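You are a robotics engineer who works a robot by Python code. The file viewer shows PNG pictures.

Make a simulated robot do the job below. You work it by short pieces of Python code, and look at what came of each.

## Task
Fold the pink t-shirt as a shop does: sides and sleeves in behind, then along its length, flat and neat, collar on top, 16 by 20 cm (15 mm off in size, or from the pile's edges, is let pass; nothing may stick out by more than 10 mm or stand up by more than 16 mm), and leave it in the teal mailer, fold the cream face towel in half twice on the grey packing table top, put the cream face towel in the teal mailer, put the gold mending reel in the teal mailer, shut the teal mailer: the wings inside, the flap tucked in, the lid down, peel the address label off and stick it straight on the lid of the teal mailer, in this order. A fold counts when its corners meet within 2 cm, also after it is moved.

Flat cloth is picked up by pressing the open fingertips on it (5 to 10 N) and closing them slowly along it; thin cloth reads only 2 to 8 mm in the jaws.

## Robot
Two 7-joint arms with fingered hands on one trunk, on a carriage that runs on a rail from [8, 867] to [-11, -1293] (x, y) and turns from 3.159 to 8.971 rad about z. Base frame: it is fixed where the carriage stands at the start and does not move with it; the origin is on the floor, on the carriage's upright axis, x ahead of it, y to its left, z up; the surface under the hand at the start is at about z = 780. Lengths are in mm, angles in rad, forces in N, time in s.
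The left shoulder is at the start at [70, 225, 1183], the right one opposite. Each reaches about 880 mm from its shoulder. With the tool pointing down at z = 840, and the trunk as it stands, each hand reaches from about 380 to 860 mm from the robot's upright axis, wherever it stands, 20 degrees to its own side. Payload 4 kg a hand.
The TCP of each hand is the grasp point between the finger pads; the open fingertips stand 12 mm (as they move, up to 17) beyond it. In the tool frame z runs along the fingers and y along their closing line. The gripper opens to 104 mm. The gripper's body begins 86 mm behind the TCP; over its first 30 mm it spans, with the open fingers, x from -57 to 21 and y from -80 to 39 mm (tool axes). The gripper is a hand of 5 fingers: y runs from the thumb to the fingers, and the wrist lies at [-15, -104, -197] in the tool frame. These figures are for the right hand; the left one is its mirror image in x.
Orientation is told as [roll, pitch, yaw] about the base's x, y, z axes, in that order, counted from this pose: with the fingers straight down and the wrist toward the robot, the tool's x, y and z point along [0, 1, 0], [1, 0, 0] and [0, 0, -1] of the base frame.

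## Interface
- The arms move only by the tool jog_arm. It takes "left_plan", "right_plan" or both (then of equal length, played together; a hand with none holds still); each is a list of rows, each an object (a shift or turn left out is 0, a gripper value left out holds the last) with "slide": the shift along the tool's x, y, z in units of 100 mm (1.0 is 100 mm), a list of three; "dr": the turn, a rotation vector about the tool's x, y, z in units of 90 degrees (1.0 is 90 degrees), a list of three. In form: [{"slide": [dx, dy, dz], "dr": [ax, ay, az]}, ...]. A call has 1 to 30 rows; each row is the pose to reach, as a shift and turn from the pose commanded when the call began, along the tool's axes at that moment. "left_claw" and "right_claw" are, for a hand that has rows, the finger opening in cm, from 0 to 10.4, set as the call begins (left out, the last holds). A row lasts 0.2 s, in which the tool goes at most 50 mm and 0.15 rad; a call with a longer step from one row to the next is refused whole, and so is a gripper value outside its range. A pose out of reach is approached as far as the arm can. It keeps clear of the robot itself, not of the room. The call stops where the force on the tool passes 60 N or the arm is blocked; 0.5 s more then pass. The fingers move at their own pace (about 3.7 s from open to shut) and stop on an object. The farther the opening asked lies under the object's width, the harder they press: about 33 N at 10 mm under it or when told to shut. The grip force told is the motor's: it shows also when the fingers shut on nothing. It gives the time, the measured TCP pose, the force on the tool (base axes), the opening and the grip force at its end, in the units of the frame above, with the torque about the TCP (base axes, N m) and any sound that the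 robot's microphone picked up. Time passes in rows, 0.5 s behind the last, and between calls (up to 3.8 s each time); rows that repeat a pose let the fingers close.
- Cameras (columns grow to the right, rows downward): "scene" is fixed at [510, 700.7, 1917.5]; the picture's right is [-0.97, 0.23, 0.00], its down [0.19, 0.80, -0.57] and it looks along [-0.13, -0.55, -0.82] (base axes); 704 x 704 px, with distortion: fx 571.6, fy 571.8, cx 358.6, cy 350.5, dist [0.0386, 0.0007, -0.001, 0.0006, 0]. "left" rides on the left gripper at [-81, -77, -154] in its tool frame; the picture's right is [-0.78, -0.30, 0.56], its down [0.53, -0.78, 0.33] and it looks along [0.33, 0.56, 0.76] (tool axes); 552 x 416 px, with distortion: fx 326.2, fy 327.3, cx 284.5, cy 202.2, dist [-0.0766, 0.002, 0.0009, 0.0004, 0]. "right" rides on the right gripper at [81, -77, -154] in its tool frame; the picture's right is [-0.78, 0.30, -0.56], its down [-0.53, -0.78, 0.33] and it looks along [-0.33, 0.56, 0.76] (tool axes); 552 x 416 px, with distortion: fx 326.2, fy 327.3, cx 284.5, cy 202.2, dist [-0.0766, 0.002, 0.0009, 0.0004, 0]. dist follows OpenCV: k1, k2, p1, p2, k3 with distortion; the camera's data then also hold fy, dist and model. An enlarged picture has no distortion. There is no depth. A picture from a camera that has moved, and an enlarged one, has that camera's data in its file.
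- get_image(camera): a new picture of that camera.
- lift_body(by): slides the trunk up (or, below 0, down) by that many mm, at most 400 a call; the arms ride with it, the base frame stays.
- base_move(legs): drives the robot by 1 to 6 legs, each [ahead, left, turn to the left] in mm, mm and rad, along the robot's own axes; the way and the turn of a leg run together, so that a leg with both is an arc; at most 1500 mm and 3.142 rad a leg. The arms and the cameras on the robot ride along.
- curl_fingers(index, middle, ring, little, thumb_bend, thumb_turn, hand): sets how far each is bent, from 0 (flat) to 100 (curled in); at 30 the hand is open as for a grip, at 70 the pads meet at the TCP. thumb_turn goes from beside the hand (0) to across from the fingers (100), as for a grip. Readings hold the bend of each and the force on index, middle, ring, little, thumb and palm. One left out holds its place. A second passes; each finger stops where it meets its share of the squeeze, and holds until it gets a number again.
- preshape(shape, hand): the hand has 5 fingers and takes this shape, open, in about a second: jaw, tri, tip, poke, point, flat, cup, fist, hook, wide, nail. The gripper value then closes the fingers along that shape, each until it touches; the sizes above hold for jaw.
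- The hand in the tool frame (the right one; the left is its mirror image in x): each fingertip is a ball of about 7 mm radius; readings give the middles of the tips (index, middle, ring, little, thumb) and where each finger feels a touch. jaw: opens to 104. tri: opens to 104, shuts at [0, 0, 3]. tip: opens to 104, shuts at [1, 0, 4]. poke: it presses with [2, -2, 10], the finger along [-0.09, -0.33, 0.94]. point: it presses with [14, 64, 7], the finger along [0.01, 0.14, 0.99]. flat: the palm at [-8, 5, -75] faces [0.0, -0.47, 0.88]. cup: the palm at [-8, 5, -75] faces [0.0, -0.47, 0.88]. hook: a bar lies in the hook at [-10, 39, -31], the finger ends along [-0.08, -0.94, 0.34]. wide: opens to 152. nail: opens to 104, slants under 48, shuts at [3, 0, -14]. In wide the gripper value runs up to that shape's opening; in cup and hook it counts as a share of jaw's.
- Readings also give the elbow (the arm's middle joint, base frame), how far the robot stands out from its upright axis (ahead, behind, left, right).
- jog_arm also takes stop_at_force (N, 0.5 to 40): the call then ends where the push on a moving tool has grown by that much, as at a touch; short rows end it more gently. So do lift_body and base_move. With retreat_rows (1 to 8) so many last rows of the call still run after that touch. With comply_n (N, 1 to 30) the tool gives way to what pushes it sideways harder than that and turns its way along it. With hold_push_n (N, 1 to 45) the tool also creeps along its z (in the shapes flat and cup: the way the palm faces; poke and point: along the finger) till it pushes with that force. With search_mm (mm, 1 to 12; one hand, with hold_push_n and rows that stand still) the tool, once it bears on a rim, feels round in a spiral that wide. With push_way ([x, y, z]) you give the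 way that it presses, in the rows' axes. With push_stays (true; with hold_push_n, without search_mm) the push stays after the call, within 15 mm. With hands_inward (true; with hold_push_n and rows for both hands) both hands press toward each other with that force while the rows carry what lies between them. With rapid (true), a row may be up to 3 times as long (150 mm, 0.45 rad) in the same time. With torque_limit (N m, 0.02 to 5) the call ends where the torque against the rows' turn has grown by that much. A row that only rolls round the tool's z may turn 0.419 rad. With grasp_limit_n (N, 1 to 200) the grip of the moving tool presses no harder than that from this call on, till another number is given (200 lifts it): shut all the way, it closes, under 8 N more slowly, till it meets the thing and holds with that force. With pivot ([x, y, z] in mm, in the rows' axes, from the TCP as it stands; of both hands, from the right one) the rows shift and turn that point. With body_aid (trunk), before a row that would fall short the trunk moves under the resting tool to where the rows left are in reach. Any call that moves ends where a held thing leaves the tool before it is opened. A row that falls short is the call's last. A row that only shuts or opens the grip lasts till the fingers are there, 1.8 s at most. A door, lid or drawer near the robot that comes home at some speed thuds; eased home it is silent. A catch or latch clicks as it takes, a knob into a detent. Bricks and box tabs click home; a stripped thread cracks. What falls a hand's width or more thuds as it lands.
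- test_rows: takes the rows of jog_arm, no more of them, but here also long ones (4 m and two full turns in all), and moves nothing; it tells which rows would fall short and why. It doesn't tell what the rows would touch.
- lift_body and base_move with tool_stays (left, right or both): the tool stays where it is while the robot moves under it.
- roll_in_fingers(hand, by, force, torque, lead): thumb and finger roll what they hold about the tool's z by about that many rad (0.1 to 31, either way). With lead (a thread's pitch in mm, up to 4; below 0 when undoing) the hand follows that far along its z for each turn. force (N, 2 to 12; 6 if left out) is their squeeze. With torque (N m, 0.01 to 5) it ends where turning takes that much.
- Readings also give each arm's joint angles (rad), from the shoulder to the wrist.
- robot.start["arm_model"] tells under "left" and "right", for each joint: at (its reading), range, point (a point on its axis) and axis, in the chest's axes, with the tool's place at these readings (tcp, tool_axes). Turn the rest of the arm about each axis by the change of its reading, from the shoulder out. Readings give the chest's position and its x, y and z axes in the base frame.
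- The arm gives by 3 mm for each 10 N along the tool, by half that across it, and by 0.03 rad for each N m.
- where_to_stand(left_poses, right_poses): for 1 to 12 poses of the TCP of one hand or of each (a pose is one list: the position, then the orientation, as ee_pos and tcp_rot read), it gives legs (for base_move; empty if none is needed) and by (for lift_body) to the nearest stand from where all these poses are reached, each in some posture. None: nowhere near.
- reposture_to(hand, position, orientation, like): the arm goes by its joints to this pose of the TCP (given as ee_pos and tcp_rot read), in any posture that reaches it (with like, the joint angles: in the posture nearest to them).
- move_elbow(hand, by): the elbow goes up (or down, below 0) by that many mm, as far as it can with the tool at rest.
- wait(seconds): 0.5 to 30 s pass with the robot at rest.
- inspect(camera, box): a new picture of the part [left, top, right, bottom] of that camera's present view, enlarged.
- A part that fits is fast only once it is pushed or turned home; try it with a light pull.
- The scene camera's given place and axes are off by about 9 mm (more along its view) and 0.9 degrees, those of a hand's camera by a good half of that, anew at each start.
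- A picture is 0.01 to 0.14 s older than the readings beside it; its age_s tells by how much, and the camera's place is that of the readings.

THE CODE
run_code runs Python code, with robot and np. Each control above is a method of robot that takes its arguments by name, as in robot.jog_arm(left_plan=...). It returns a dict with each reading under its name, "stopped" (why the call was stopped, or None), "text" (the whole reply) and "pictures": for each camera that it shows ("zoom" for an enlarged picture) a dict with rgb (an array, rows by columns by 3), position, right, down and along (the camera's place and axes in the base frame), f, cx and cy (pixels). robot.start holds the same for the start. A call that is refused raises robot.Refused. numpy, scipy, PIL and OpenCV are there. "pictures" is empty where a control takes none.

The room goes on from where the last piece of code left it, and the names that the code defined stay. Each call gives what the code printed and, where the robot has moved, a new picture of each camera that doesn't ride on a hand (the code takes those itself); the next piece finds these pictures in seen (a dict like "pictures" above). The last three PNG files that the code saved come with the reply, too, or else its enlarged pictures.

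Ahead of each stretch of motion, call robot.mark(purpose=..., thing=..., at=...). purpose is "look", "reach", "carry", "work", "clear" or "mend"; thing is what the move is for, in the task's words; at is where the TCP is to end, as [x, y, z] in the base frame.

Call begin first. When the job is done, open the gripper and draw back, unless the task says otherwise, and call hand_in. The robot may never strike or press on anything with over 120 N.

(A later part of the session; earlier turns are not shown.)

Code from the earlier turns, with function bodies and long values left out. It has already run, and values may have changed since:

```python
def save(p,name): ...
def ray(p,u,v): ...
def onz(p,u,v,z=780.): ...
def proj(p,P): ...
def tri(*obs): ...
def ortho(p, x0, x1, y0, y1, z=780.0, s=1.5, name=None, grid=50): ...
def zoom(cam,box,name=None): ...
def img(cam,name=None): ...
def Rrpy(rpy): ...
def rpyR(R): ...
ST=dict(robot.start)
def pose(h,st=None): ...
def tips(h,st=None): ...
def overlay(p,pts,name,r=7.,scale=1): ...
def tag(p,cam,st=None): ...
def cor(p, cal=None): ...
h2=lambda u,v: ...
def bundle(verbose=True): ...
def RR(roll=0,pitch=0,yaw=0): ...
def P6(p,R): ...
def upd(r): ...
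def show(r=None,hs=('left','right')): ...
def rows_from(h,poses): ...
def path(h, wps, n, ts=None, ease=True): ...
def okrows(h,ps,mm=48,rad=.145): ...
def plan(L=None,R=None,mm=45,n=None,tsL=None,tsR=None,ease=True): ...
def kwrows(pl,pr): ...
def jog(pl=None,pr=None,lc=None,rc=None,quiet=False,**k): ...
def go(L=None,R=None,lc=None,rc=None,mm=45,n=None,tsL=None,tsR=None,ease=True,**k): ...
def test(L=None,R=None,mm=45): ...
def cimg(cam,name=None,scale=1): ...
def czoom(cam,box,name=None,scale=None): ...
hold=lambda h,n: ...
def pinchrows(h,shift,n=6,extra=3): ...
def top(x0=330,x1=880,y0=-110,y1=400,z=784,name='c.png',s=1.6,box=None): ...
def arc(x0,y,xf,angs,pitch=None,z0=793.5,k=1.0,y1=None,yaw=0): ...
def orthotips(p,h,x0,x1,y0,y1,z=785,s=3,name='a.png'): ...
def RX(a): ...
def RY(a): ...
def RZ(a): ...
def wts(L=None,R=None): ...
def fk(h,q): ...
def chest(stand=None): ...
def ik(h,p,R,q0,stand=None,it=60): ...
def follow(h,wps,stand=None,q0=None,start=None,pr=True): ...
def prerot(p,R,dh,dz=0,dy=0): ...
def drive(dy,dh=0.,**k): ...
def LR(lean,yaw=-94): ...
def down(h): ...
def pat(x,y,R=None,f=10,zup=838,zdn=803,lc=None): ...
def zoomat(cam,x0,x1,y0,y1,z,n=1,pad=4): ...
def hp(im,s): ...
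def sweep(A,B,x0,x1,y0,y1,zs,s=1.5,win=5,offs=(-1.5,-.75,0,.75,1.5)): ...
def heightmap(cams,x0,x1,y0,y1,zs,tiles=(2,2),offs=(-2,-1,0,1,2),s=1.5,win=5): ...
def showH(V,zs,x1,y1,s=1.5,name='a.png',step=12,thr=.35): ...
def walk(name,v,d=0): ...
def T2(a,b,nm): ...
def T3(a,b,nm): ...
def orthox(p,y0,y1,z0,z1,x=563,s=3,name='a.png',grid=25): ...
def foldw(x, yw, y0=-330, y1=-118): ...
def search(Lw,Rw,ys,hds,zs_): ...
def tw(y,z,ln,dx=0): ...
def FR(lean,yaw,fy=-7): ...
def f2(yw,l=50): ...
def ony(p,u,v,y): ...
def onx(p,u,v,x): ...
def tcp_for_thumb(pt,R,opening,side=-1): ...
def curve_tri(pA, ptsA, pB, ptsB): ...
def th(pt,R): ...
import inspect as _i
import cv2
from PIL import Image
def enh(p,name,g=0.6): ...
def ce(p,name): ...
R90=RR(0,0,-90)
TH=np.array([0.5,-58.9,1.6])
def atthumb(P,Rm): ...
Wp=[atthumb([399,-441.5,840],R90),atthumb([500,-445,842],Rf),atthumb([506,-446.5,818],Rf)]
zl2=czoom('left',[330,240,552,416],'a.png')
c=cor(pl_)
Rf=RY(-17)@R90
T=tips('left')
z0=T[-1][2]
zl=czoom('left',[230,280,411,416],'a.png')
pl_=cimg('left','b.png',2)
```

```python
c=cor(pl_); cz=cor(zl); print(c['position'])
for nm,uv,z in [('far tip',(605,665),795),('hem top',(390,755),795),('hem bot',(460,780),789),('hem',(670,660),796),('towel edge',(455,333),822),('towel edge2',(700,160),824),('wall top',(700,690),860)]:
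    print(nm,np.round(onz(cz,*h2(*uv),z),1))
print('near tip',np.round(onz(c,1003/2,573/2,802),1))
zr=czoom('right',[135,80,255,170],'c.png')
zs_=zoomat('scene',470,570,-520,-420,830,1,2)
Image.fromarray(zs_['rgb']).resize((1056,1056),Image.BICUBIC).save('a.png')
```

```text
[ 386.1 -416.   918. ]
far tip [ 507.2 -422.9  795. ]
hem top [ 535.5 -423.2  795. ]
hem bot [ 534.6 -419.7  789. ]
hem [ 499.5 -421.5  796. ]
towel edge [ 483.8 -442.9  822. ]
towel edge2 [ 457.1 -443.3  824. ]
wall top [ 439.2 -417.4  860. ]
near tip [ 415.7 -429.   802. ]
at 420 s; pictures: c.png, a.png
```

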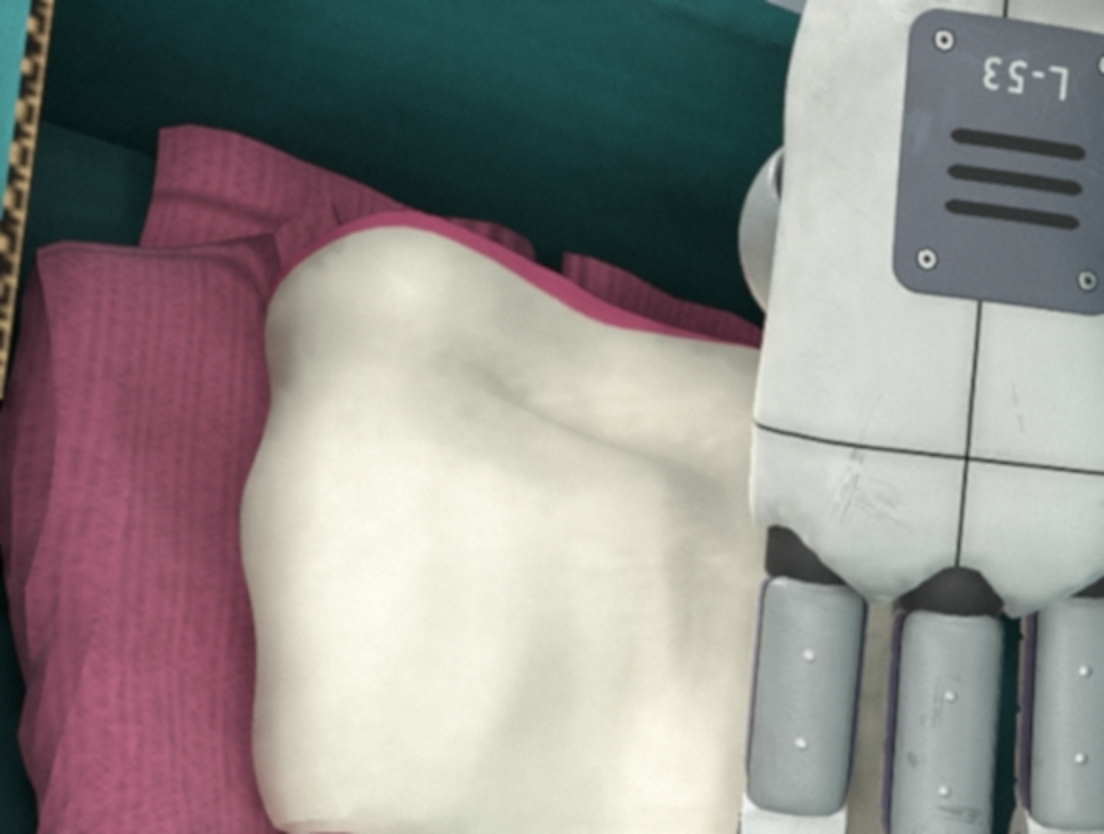

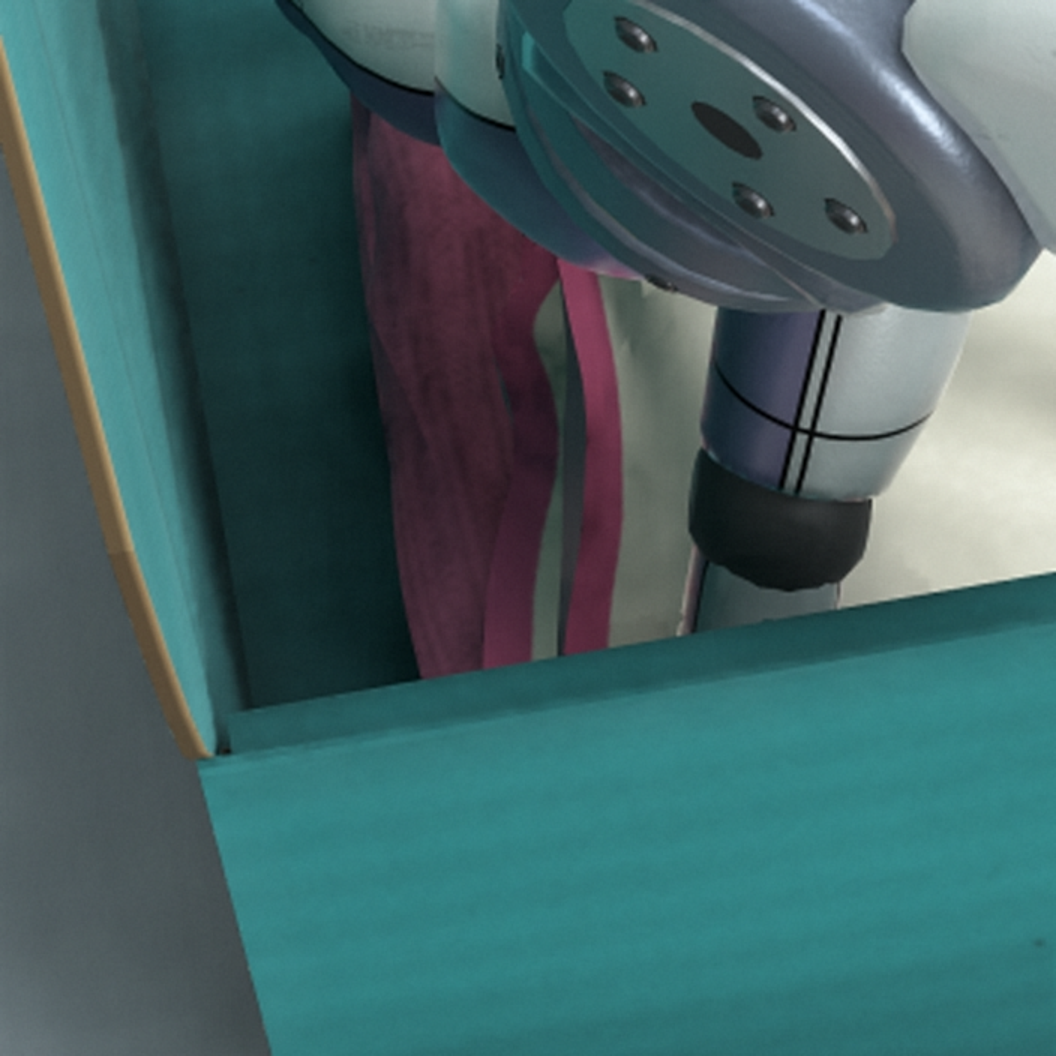

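```python
robot.mark(purpose='clear',thing='pink t-shirt',at=[450,-500,885])
r=go(L=[atthumb([509,-432,803],Rf),atthumb([503,-431,835],Rf),atthumb([450,-440,880],RY(-8)@R90)],mm=14)
pl_=cimg('left','a.png',2)
zr=czoom('right',[90,50,290,280],'b.png')
```

```text
left [ 449.5 -497.1  880.5] [  7.9  -0.3 -90.2] F [-0.2, 0.1, -0.2] open 142.9 grip 0.1 ff [0.1, 0.1, 0.0, 0.1, 0.1, 0.1] elbow [255.0, -128.0, 1072.0]
at 423 s; pictures: scene, a.png, b.png
```

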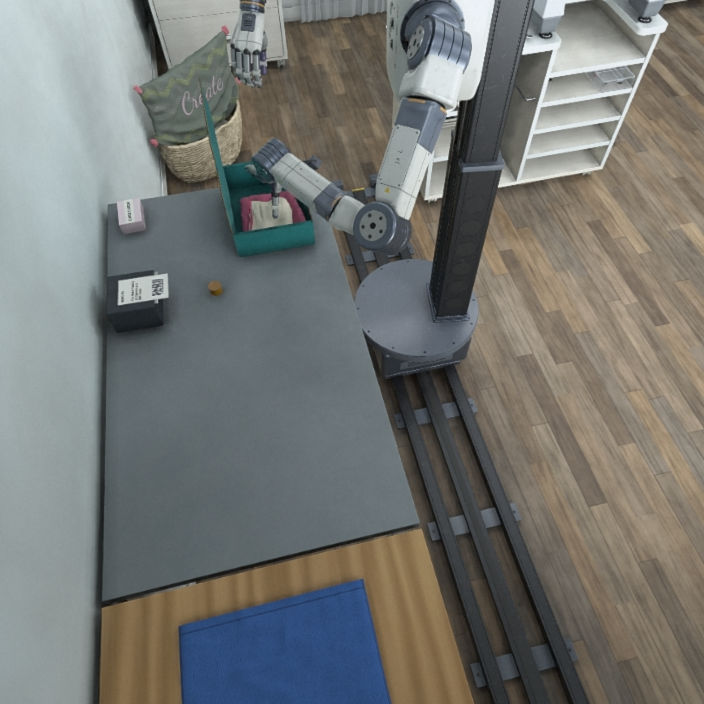

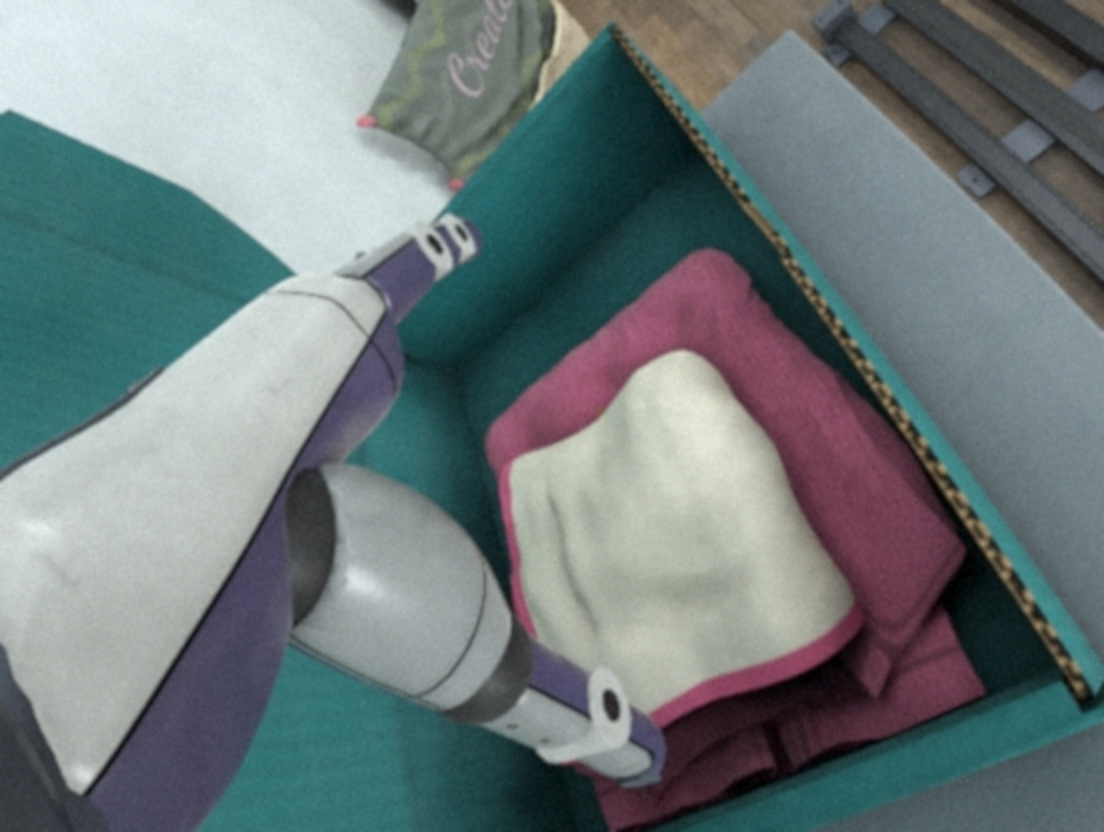

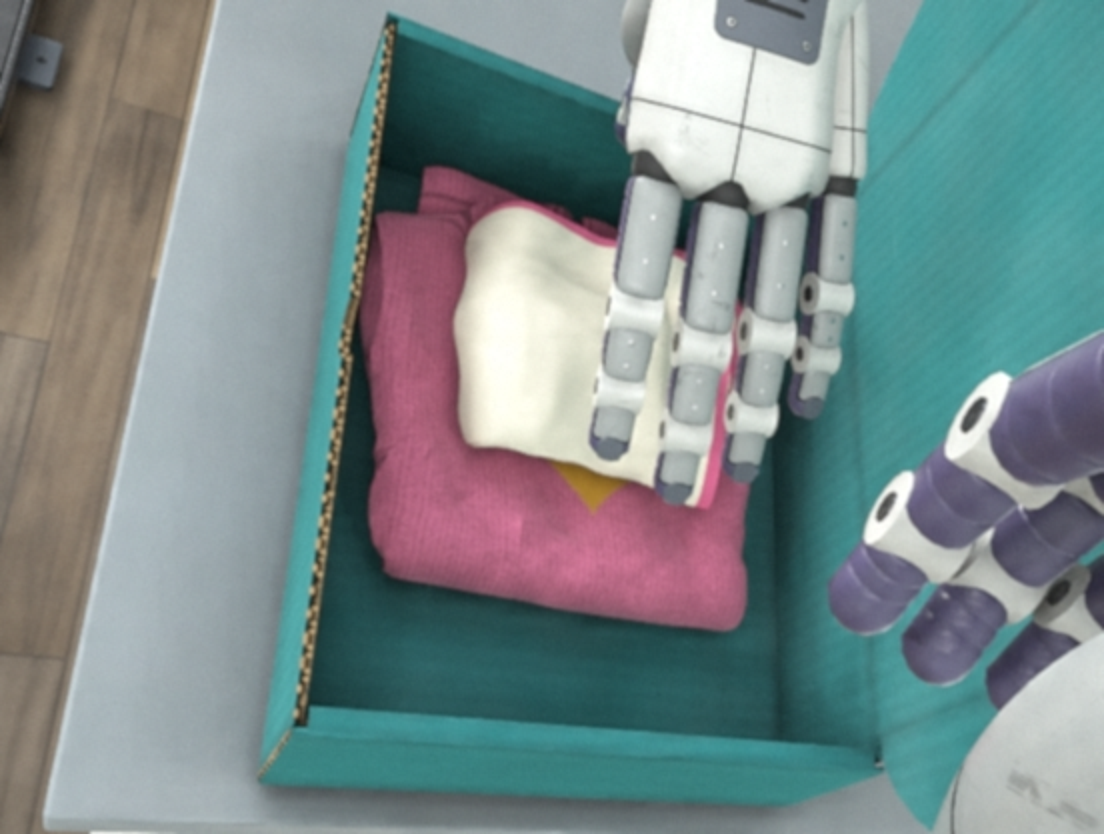

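```python
zs_=zoomat('scene',350,570,-640,-410,800,1,4)
oS=ortho(zs_,350,570,-640,-410,z=797,s=4,name='a.png',grid=10)
zl=czoom('left',[230,110,500,416])
oL=ortho(cor(zl),350,570,-640,-410,z=797,s=4,name='b.png',grid=10)
zr=czoom('right',[130,80,250,240])
oR=ortho(cor(zr),350,570,-640,-410,z=797,s=4,name='c.png',grid=10)
```

```text
at 423 s; pictures: a.png, b.png, c.png
```

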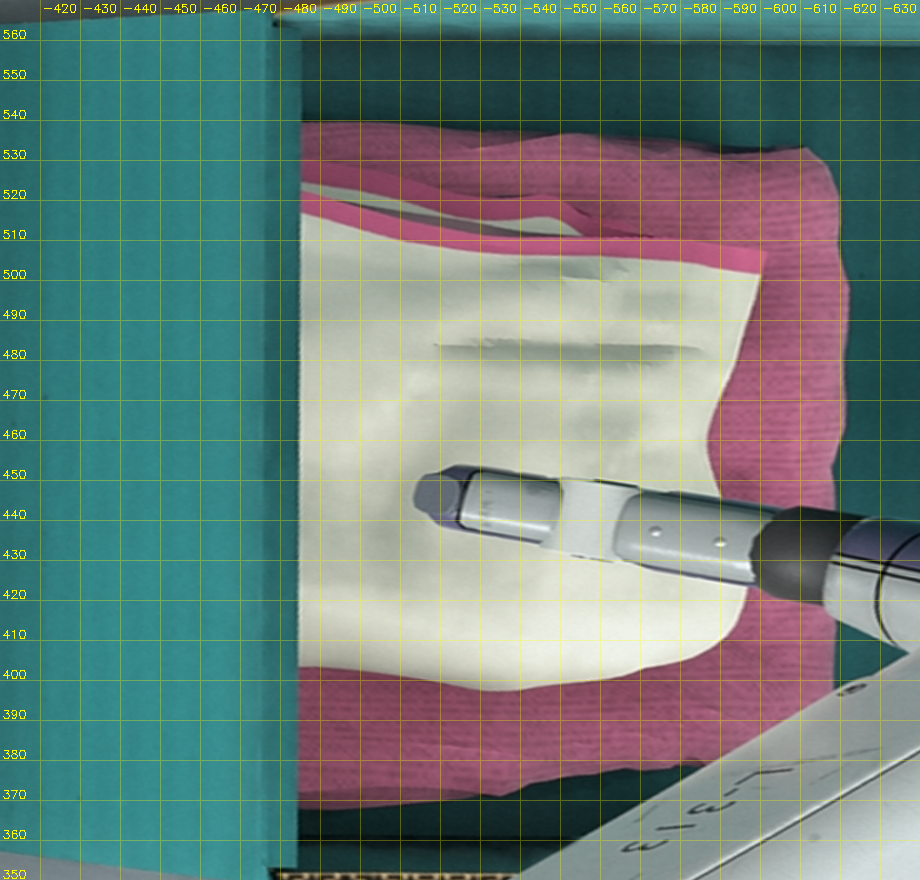

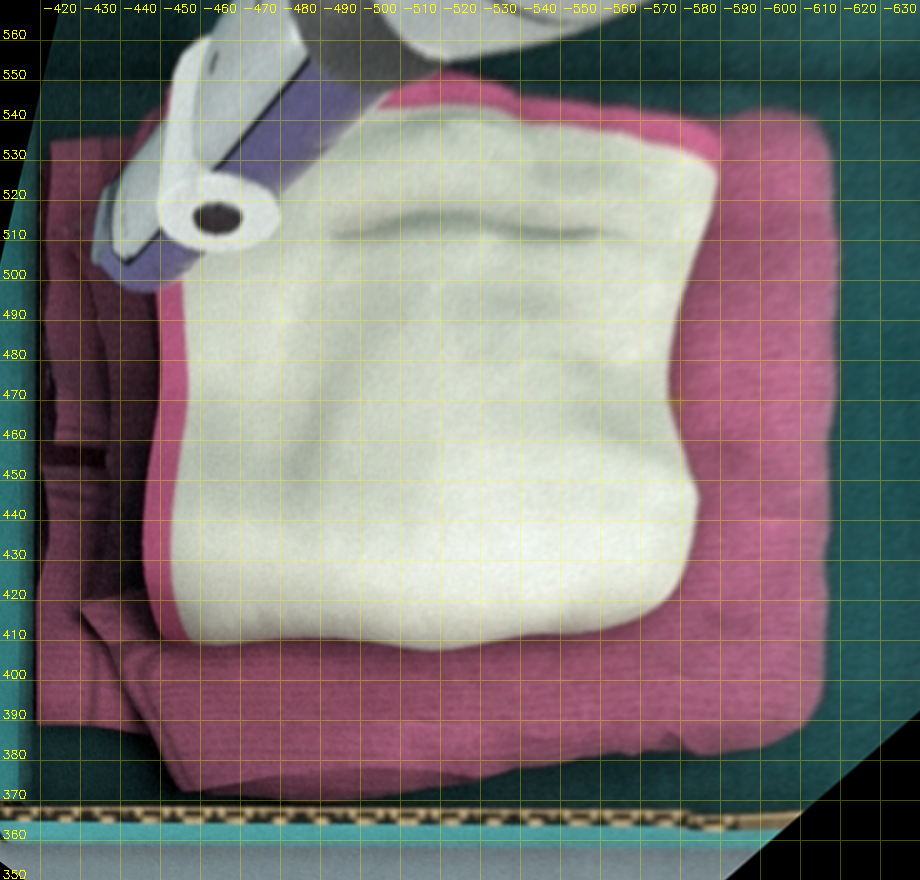

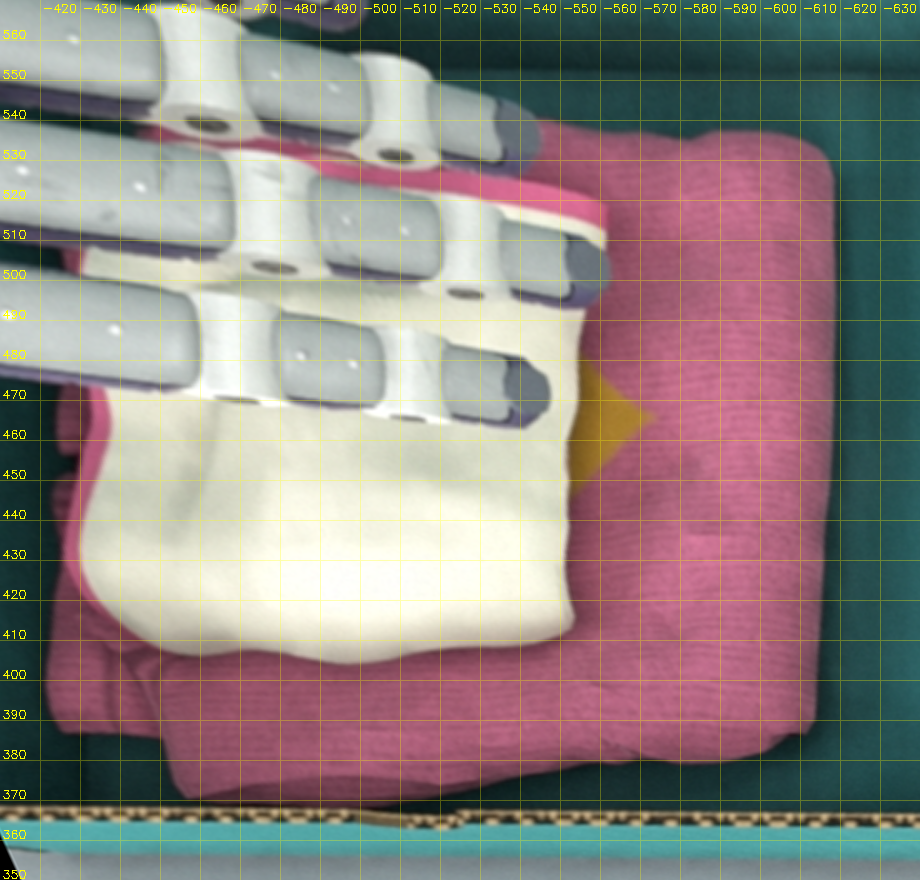

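```python
def grab(cam,x0,x1,y0,y1,z):
    return zoomat(cam,x0,x1,y0,y1,z,3,3)
def warp(p,xs,ys,z):
    X,Y=np.meshgrid(xs,ys,indexing='ij'); P=np.stack([X,Y,np.full_like(X,z)],-1).reshape(-1,3)
    uv=proj(p,P)[0].astype(np.float32).reshape(len(xs),len(ys),2)
    g=p['rgb'].astype(np.float32); g=np.log(g.sum(-1)+5)
    return cv2.remap(g,uv[...,0],uv[...,1],cv2.INTER_LINEAR)
def bp(a,s1,s2): return cv2.GaussianBlur(a,(0,0),s1)-cv2.GaussianBlur(a,(0,0),s2)
res={}
for yc in [-470,-495,-520,-545,-570,-595]:
    pL=grab('left',372,408,yc-28,yc+28,808); pR=grab('right',372,408,yc-28,yc+28,808)
    out=[]
    for xc in [386,396]:
        xs=np.arange(xc-10,xc+10,0.25); ys=np.arange(yc-15,yc+15,0.25)
        best=[]
        for z in np.arange(792,828,0.5):
            a=bp(warp(pL,xs,ys,z),2,8); a=a-a.mean(1,keepdims=True); a=a[20:-20,20:-20]
            sc=[]
            for dx in np.arange(-2.5,2.6,0.5):
                b=bp(warp(pR,xs+dx,ys,z),2,8); b=b-b.mean(1,keepdims=True); b=b[20:-20,20:-20]
                sc.append(((a*b).sum()/np.sqrt((a*a).sum()*(b*b).sum()),dx))
            best.append((round(float(max(sc)[0]),2),float(z),float(max(sc)[1])))
        out.append((xc,sorted(best)[::-1][:3]))
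    print(yc,out)
```

```text
-470 [(386, [(0.54, 800.0, -2.0), (0.48, 799.5, -2.0), (0.46, 800.5, -2.0)]), (396, [(0.5, 797.0, -2.0), (0.48, 797.5, -2.0), (0.44, 796.5, -2.0)])]
-495 [(386, [(0.46, 803.5, -2.0), (0.45, 803.0, -2.0), (0.43, 804.0, -2.0)]), (396, [(0.6, 825.0, 0.0), (0.59, 825.5, 0.5), (0.59, 824.5, 0.0)])]
-520 [(386, [(0.63, 808.5, -2.0), (0.61, 808.0, -2.0), (0.53, 809.0, -2.0)]), (396, [(0.68, 820.0, -2.0), (0.67, 820.5, -2.0), (0.66, 819.5, -2.0)])]
-545 [(386, [(0.64, 808.0, -2.0), (0.63, 808.5, -2.0), (0.63, 807.5, -2.0)]), (396, [(0.4, 808.0, -2.0), (0.4, 807.5, -2.0), (0.39, 809.5, -2.0)])]
-570 [(386, [(0.49, 809.0, -0.5), (0.49, 808.5, -0.5), (0.48, 808.0, -1.0)]), (396, [(0.63, 812.5, -2.5), (0.61, 813.0, -2.0), (0.56, 813.5, -2.0)])]
-595 [(386, [(0.88, 799.5, -2.5), (0.86, 800.0, -2.5), (0.86, 798.5, -2.0)]), (396, [(0.27, 797.5, 2.5), (0.27, 797.0, 2.5), (0.25, 793.0, 2.0)])]
at 423 s; pictures: 995_zoom.png, 996_zoom.png, 997_zoom.png
```

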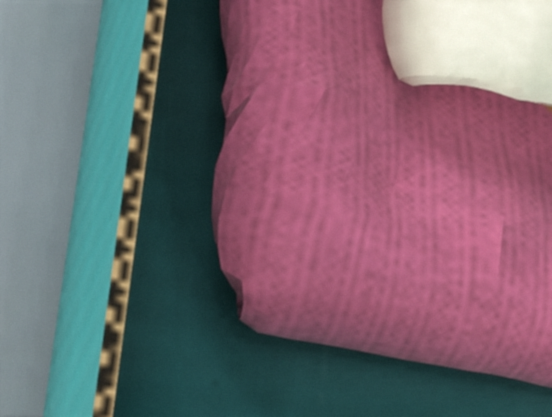

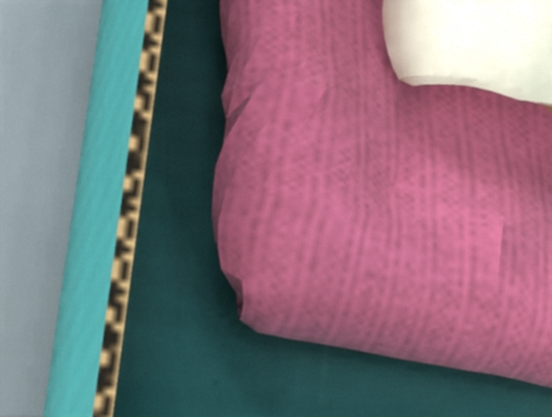

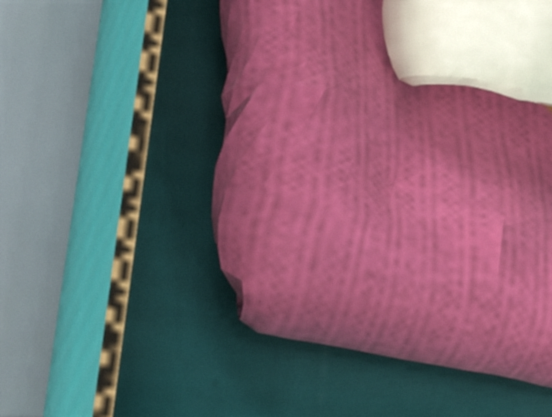

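```python
def hz(xc,yc,pL,pR,hx=10,hy=12,zr_=(792,828)):
    xs=np.arange(xc-hx,xc+hx,0.25); ys=np.arange(yc-hy,yc+hy,0.25)
    best=[]
    for z in np.arange(zr_[0],zr_[1],0.5):
        a=bp(warp(pL,xs,ys,z),2,8); a=a-a.mean(1,keepdims=True); a=a-a.mean(0,keepdims=True); a=a[20:-20,20:-20]
        sc=[]
        for dx in np.arange(-3,-0.9,0.5):
            b=bp(warp(pR,xs+dx,ys,z),2,8); b=b-b.mean(1,keepdims=True); b=b-b.mean(0,keepdims=True); b=b[20:-20,20:-20]
            sc.append(((a*b).sum()/np.sqrt((a*a).sum()*(b*b).sum()),dx))
        best.append((round(float(max(sc)[0]),2),float(z),float(max(sc)[1])))
    return sorted(best)[::-1][0]
for xc in [395,415,440,465,490,515]:
    pL=grab('left',xc-22,xc+22,-615,-565,808); pR=grab('right',xc-22,xc+22,-615,-565,808)
    print(xc,[(yc,hz(xc,yc,pL,pR)) for yc in (-578,-586,-594)])
Image.fromarray(pL['rgb']).save('a.png')
```

```text
395 [(-578, (0.68, 812.0, -2.0)), (-586, (0.51, 811.5, -2.0)), (-594, (0.38, 811.0, -2.0))]
415 [(-578, (0.37, 827.0, -2.5)), (-586, (0.57, 807.0, -2.0)), (-594, (0.58, 810.0, -2.0))]
440 [(-578, (0.36, 826.5, -1.5)), (-586, (0.51, 810.0, -2.5)), (-594, (0.54, 810.0, -2.5))]
465 [(-578, (0.38, 823.0, -1.5)), (-586, (0.63, 803.0, -2.5)), (-594, (0.73, 808.0, -2.5))]
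490 [(-578, (0.35, 814.5, -2.0)), (-586, (0.54, 807.0, -2.5)), (-594, (0.7, 809.5, -2.5))]
515 [(-578, (0.41, 818.0, -2.0)), (-586, (0.58, 815.5, -2.5)), (-594, (0.65, 808.5, -2.5))]
at 423 s; pictures: a.png
```

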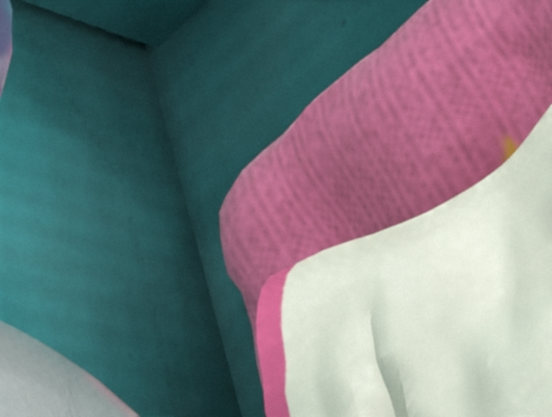

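```python
robot.mark(purpose='reach',thing='gold mending reel',at=[633,-308,797])
r=robot.preshape(shape='tri',hand='left'); upd(r)
r=go(L=[(np.array([455,-440,912.]),RR(0,0,-75)),(np.array([468,-335,920.]),RR(0,0,-55))],lc=50,mm=40)
print(ST['left_fingertips'],ST['left_bend'])
zl=czoom('left',[300,125,370,178],'a.png'); enh(zl,'a.png',0.65)
zr=czoom('right',[210,110,260,160],'b.png')
pl_=cimg('left','c.png',2)
```

```text
left [ 466.8 -334.9  920. ] [ -0.1  -0.1 -54.8] F [-0.2, -0.2, 0.0] open 49.1 grip 0.1 ff [0.0, 0.1, 0.1, 0.0, 0.0, 0.1] elbow [186.0, -26.0, 1164.0]
[[-9.4, 31.4, 4.0], [9.3, 32.4, 4.5], [24.6, -7.7, -55.2], [36.6, -7.7, -61.8], [0.3, -32.4, 3.3]] [51.0, 51.0, 95.0, 96.0, 51.0, 100.0]
at 426 s; pictures: scene, a.png, b.png, c.png
```

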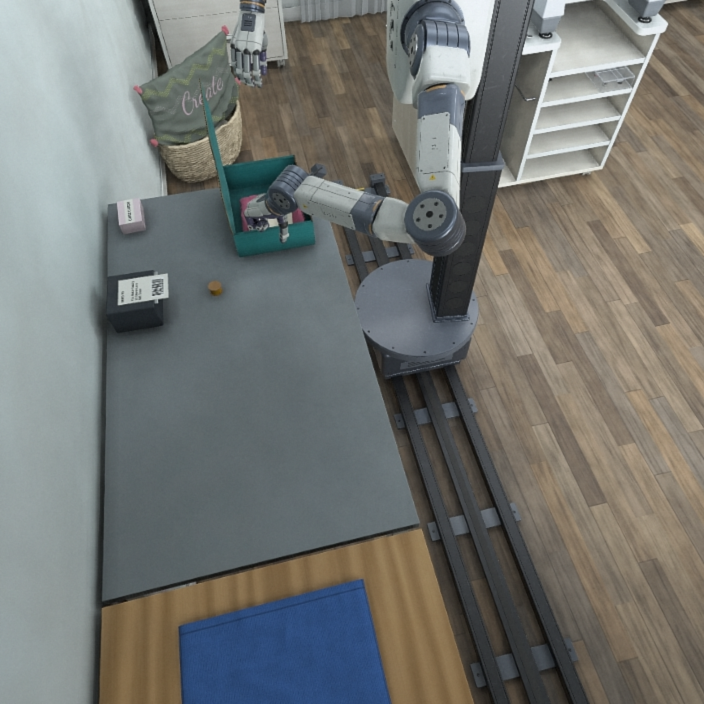

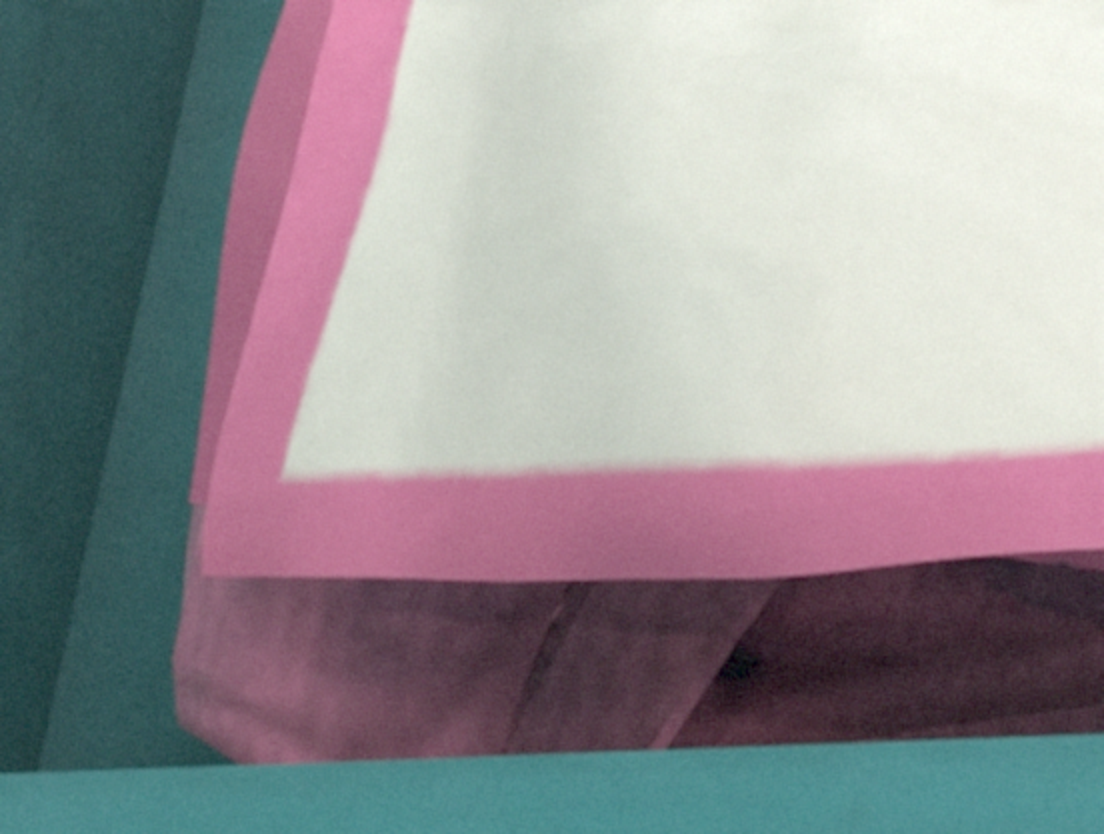

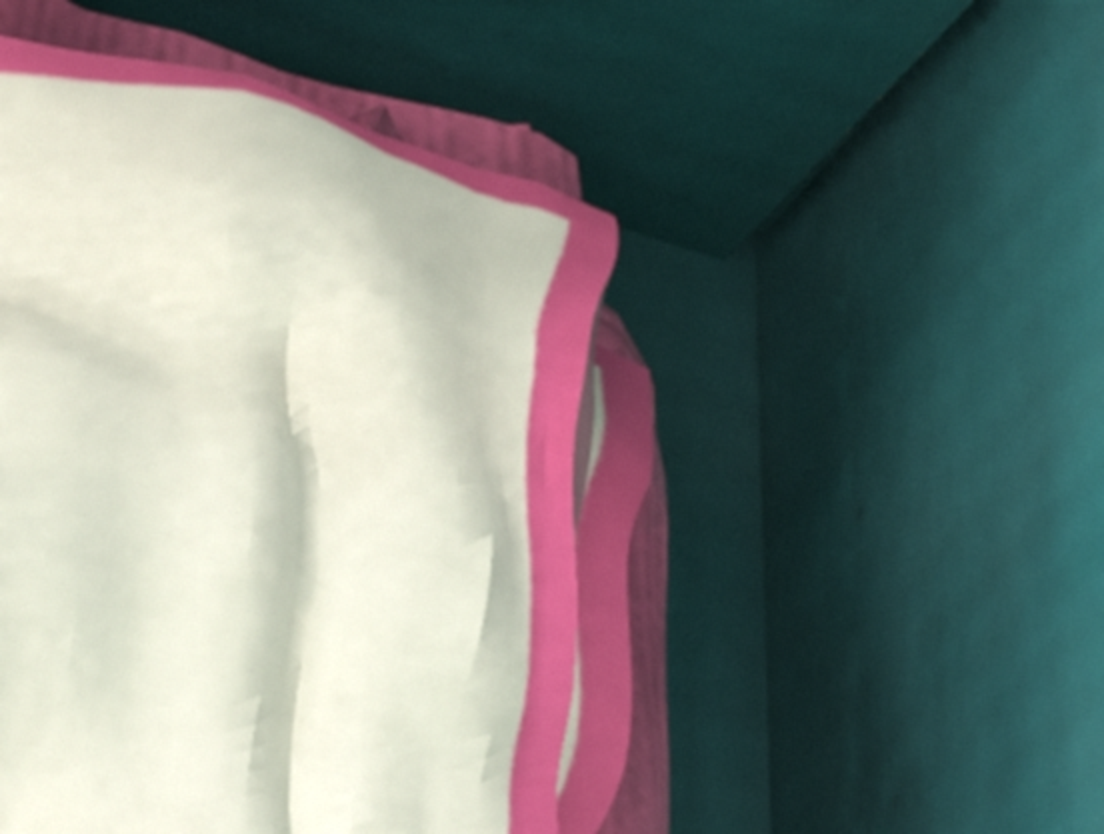

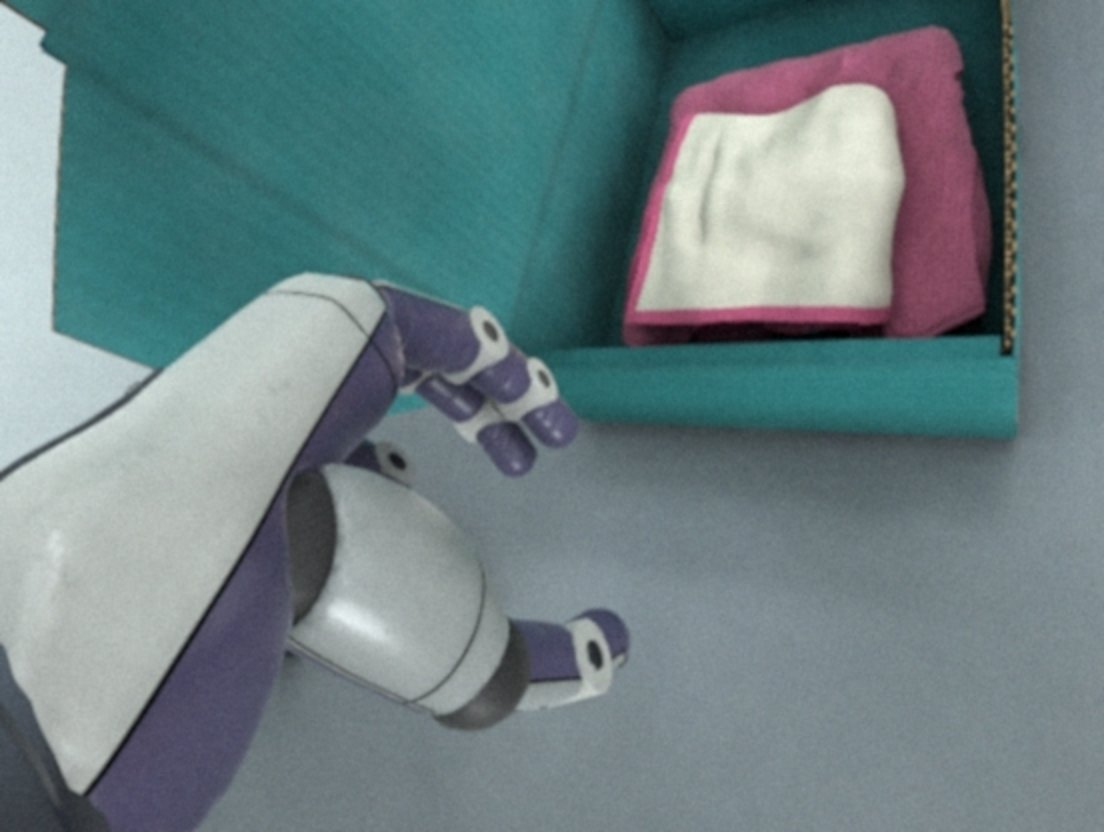

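```python
A=tri((cor(zr),*h2(618,217)),(cor(zl),*h2(203,575)))
B=tri((cor(zr),*h2(652,372)),(cor(zl),*h2(190,502)))
print(A,B,np.linalg.norm(A[0]-B[0]),np.linalg.norm((A[0]-B[0])[:2]))
zs_=zoomat('scene',480,560,-560,-470,820,1,2)
Image.fromarray(zs_['rgb']).resize((1056,1056),Image.BICUBIC).save('c.png')
zr2=czoom('right',[215,150,255,200],'b.png')
```

```text
(array([ 525.9, -449.2,  819.2]), [0.5, 0.5]) (array([ 534.3, -459.5,  809.9]), [0.6, 0.6]) 16.128814102905412 13.23330484211745
at 426 s; pictures: c.png, b.png
```

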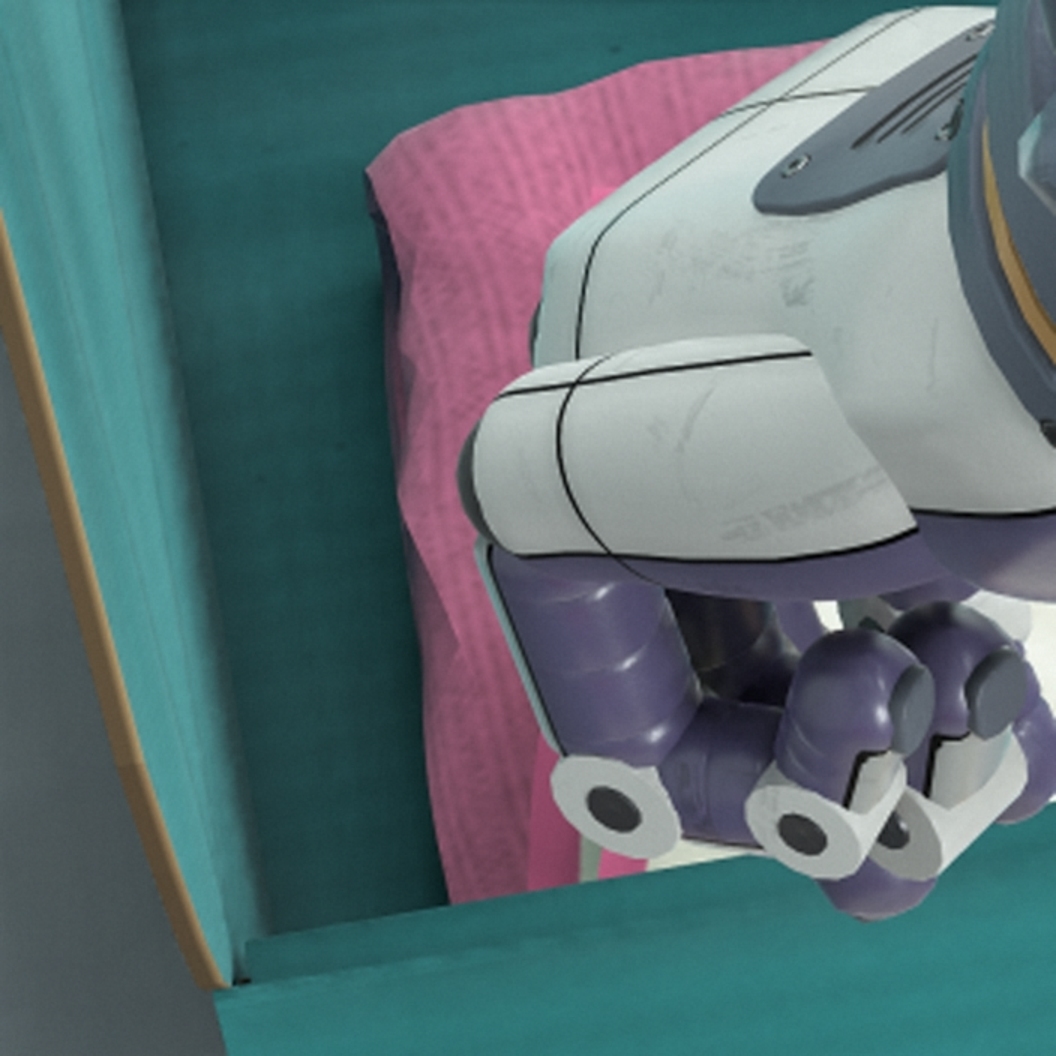

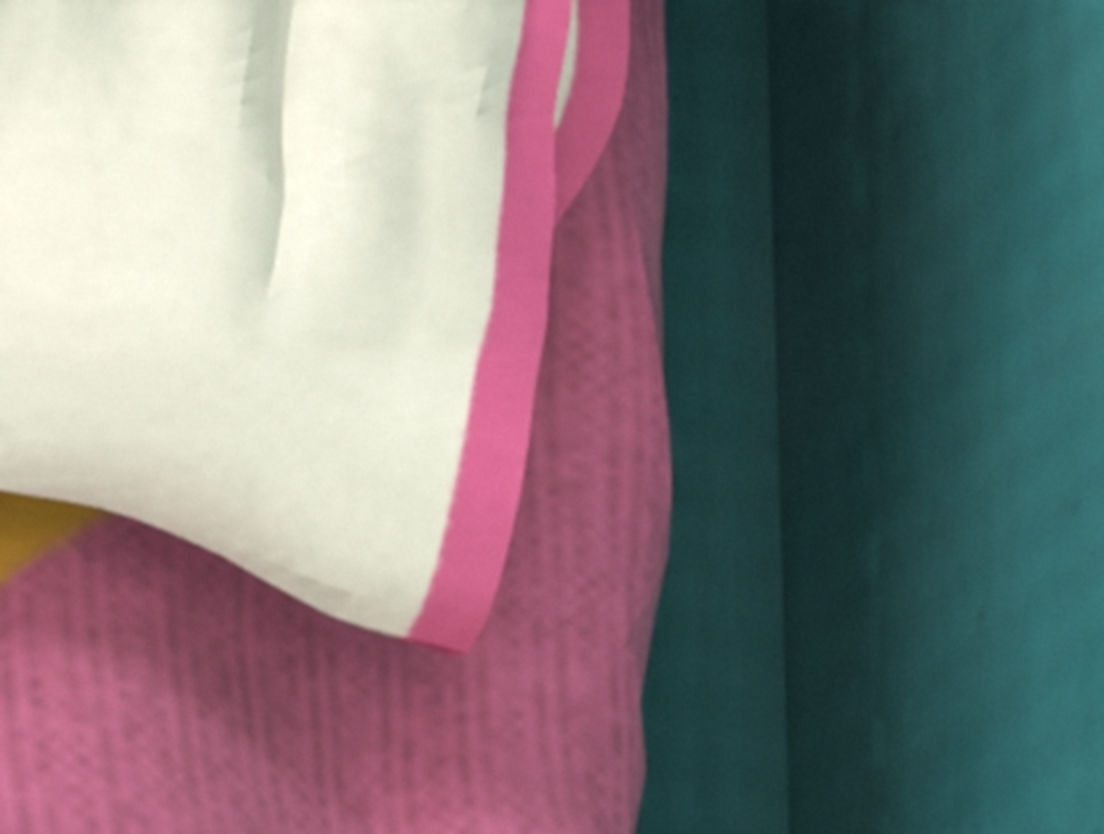

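```python
Rp=RR(0,0,-40)
r=go(L=[(np.array([505,-278,895.]),RR(0,0,-48)),(np.array([595,-275,865.]),Rp),(np.array([630,-304,838.]),Rp)],mm=42)
pl_=cimg('left','a.png',2)
zs_=zoomat('scene',600,670,-345,-275,795,1,2)
Image.fromarray(zs_['rgb']).save('b.png')
print(proj(cor(pl_),np.array([633,-308.6,801.])))
```

```text
left [ 630.9 -304.4  837.4] [  0.1   0.2 -40. ] F [0.1, 0.1, -0.2] open 49.2 grip 0.0 ff [0.0, 0.1, 0.0, 0.1, 0.0, 0.1] elbow [264.0, -117.0, 1090.0]
(array([[311.2, 266.1]]), array([214.9]))
at 428 s; pictures: scene, a.png, b.png
```

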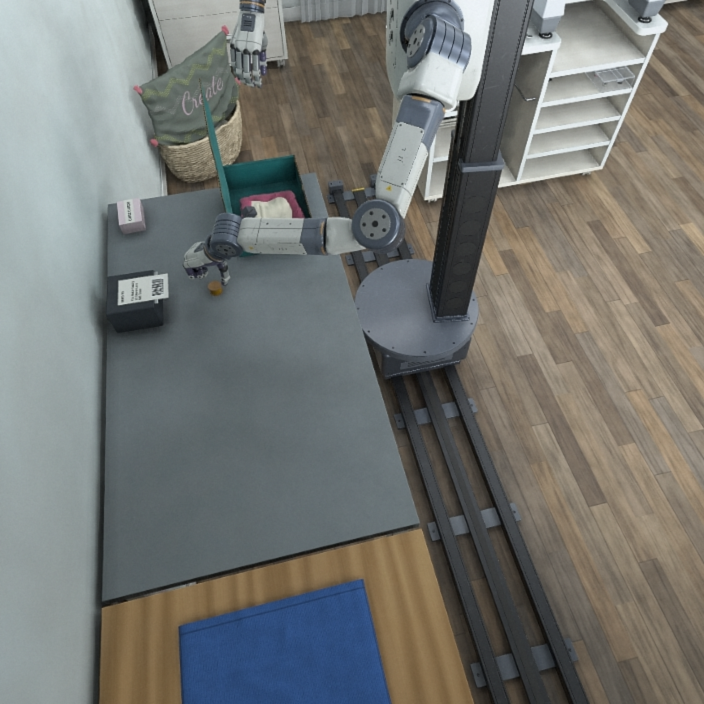

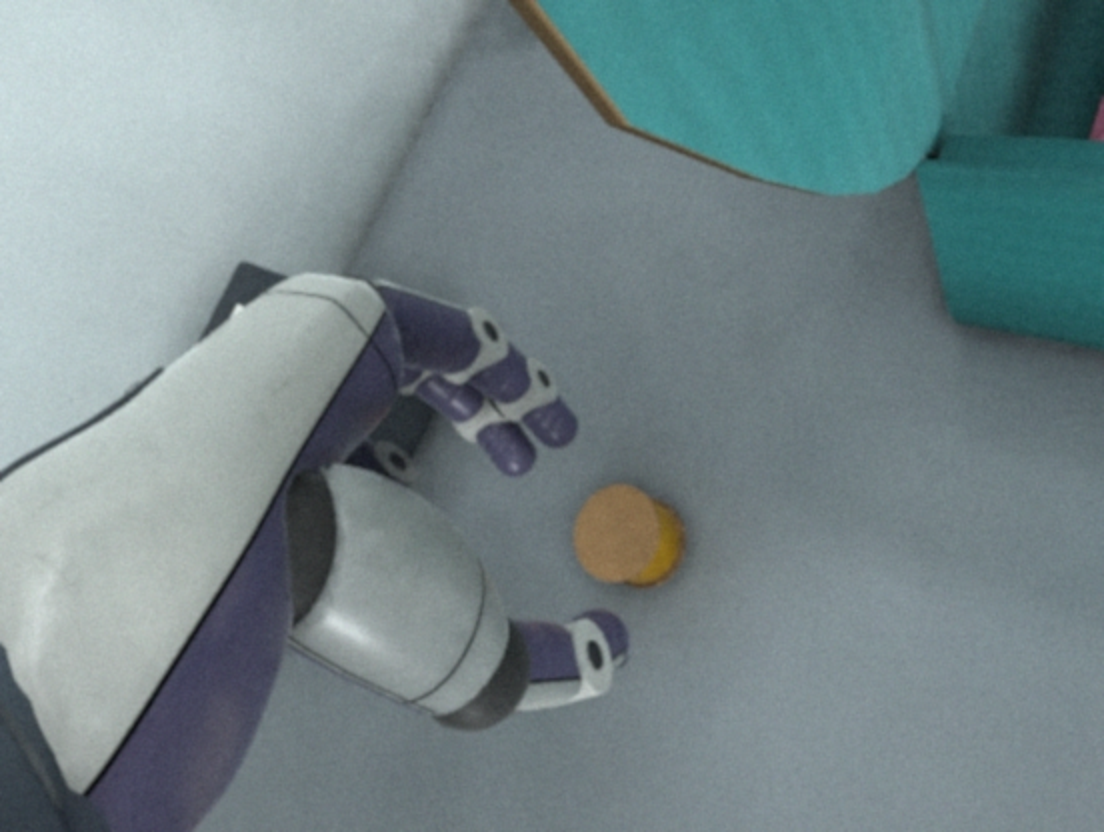

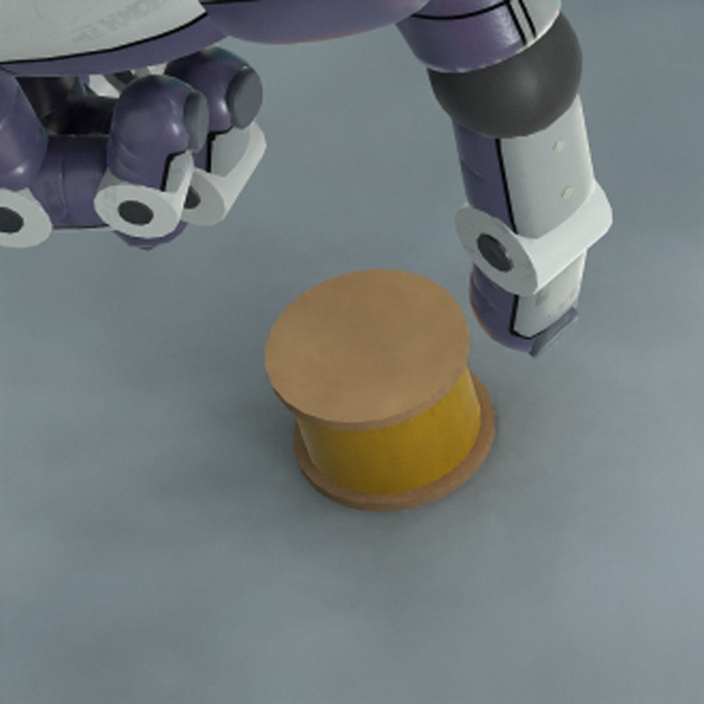

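```python
Q=tri((cor(pl_),308,266.5),(zs_,367,346)); print(Q)
q=Q[0]
r=go(L=[(np.array([q[0],q[1],815.]),Rp),(np.array([q[0],q[1],796.]),Rp)],mm=15,stop_at_force=6)
r=jog(hold('left',2),None,lc=15,grasp_limit_n=10) if False else None
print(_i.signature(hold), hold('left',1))
```

```text
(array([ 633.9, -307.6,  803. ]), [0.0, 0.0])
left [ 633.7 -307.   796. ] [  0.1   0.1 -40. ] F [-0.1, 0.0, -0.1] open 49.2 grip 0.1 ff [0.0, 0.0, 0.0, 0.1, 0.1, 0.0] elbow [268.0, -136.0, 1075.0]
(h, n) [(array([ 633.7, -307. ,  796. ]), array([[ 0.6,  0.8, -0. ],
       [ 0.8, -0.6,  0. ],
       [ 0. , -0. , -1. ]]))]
at 430 s; pictures: scene
```

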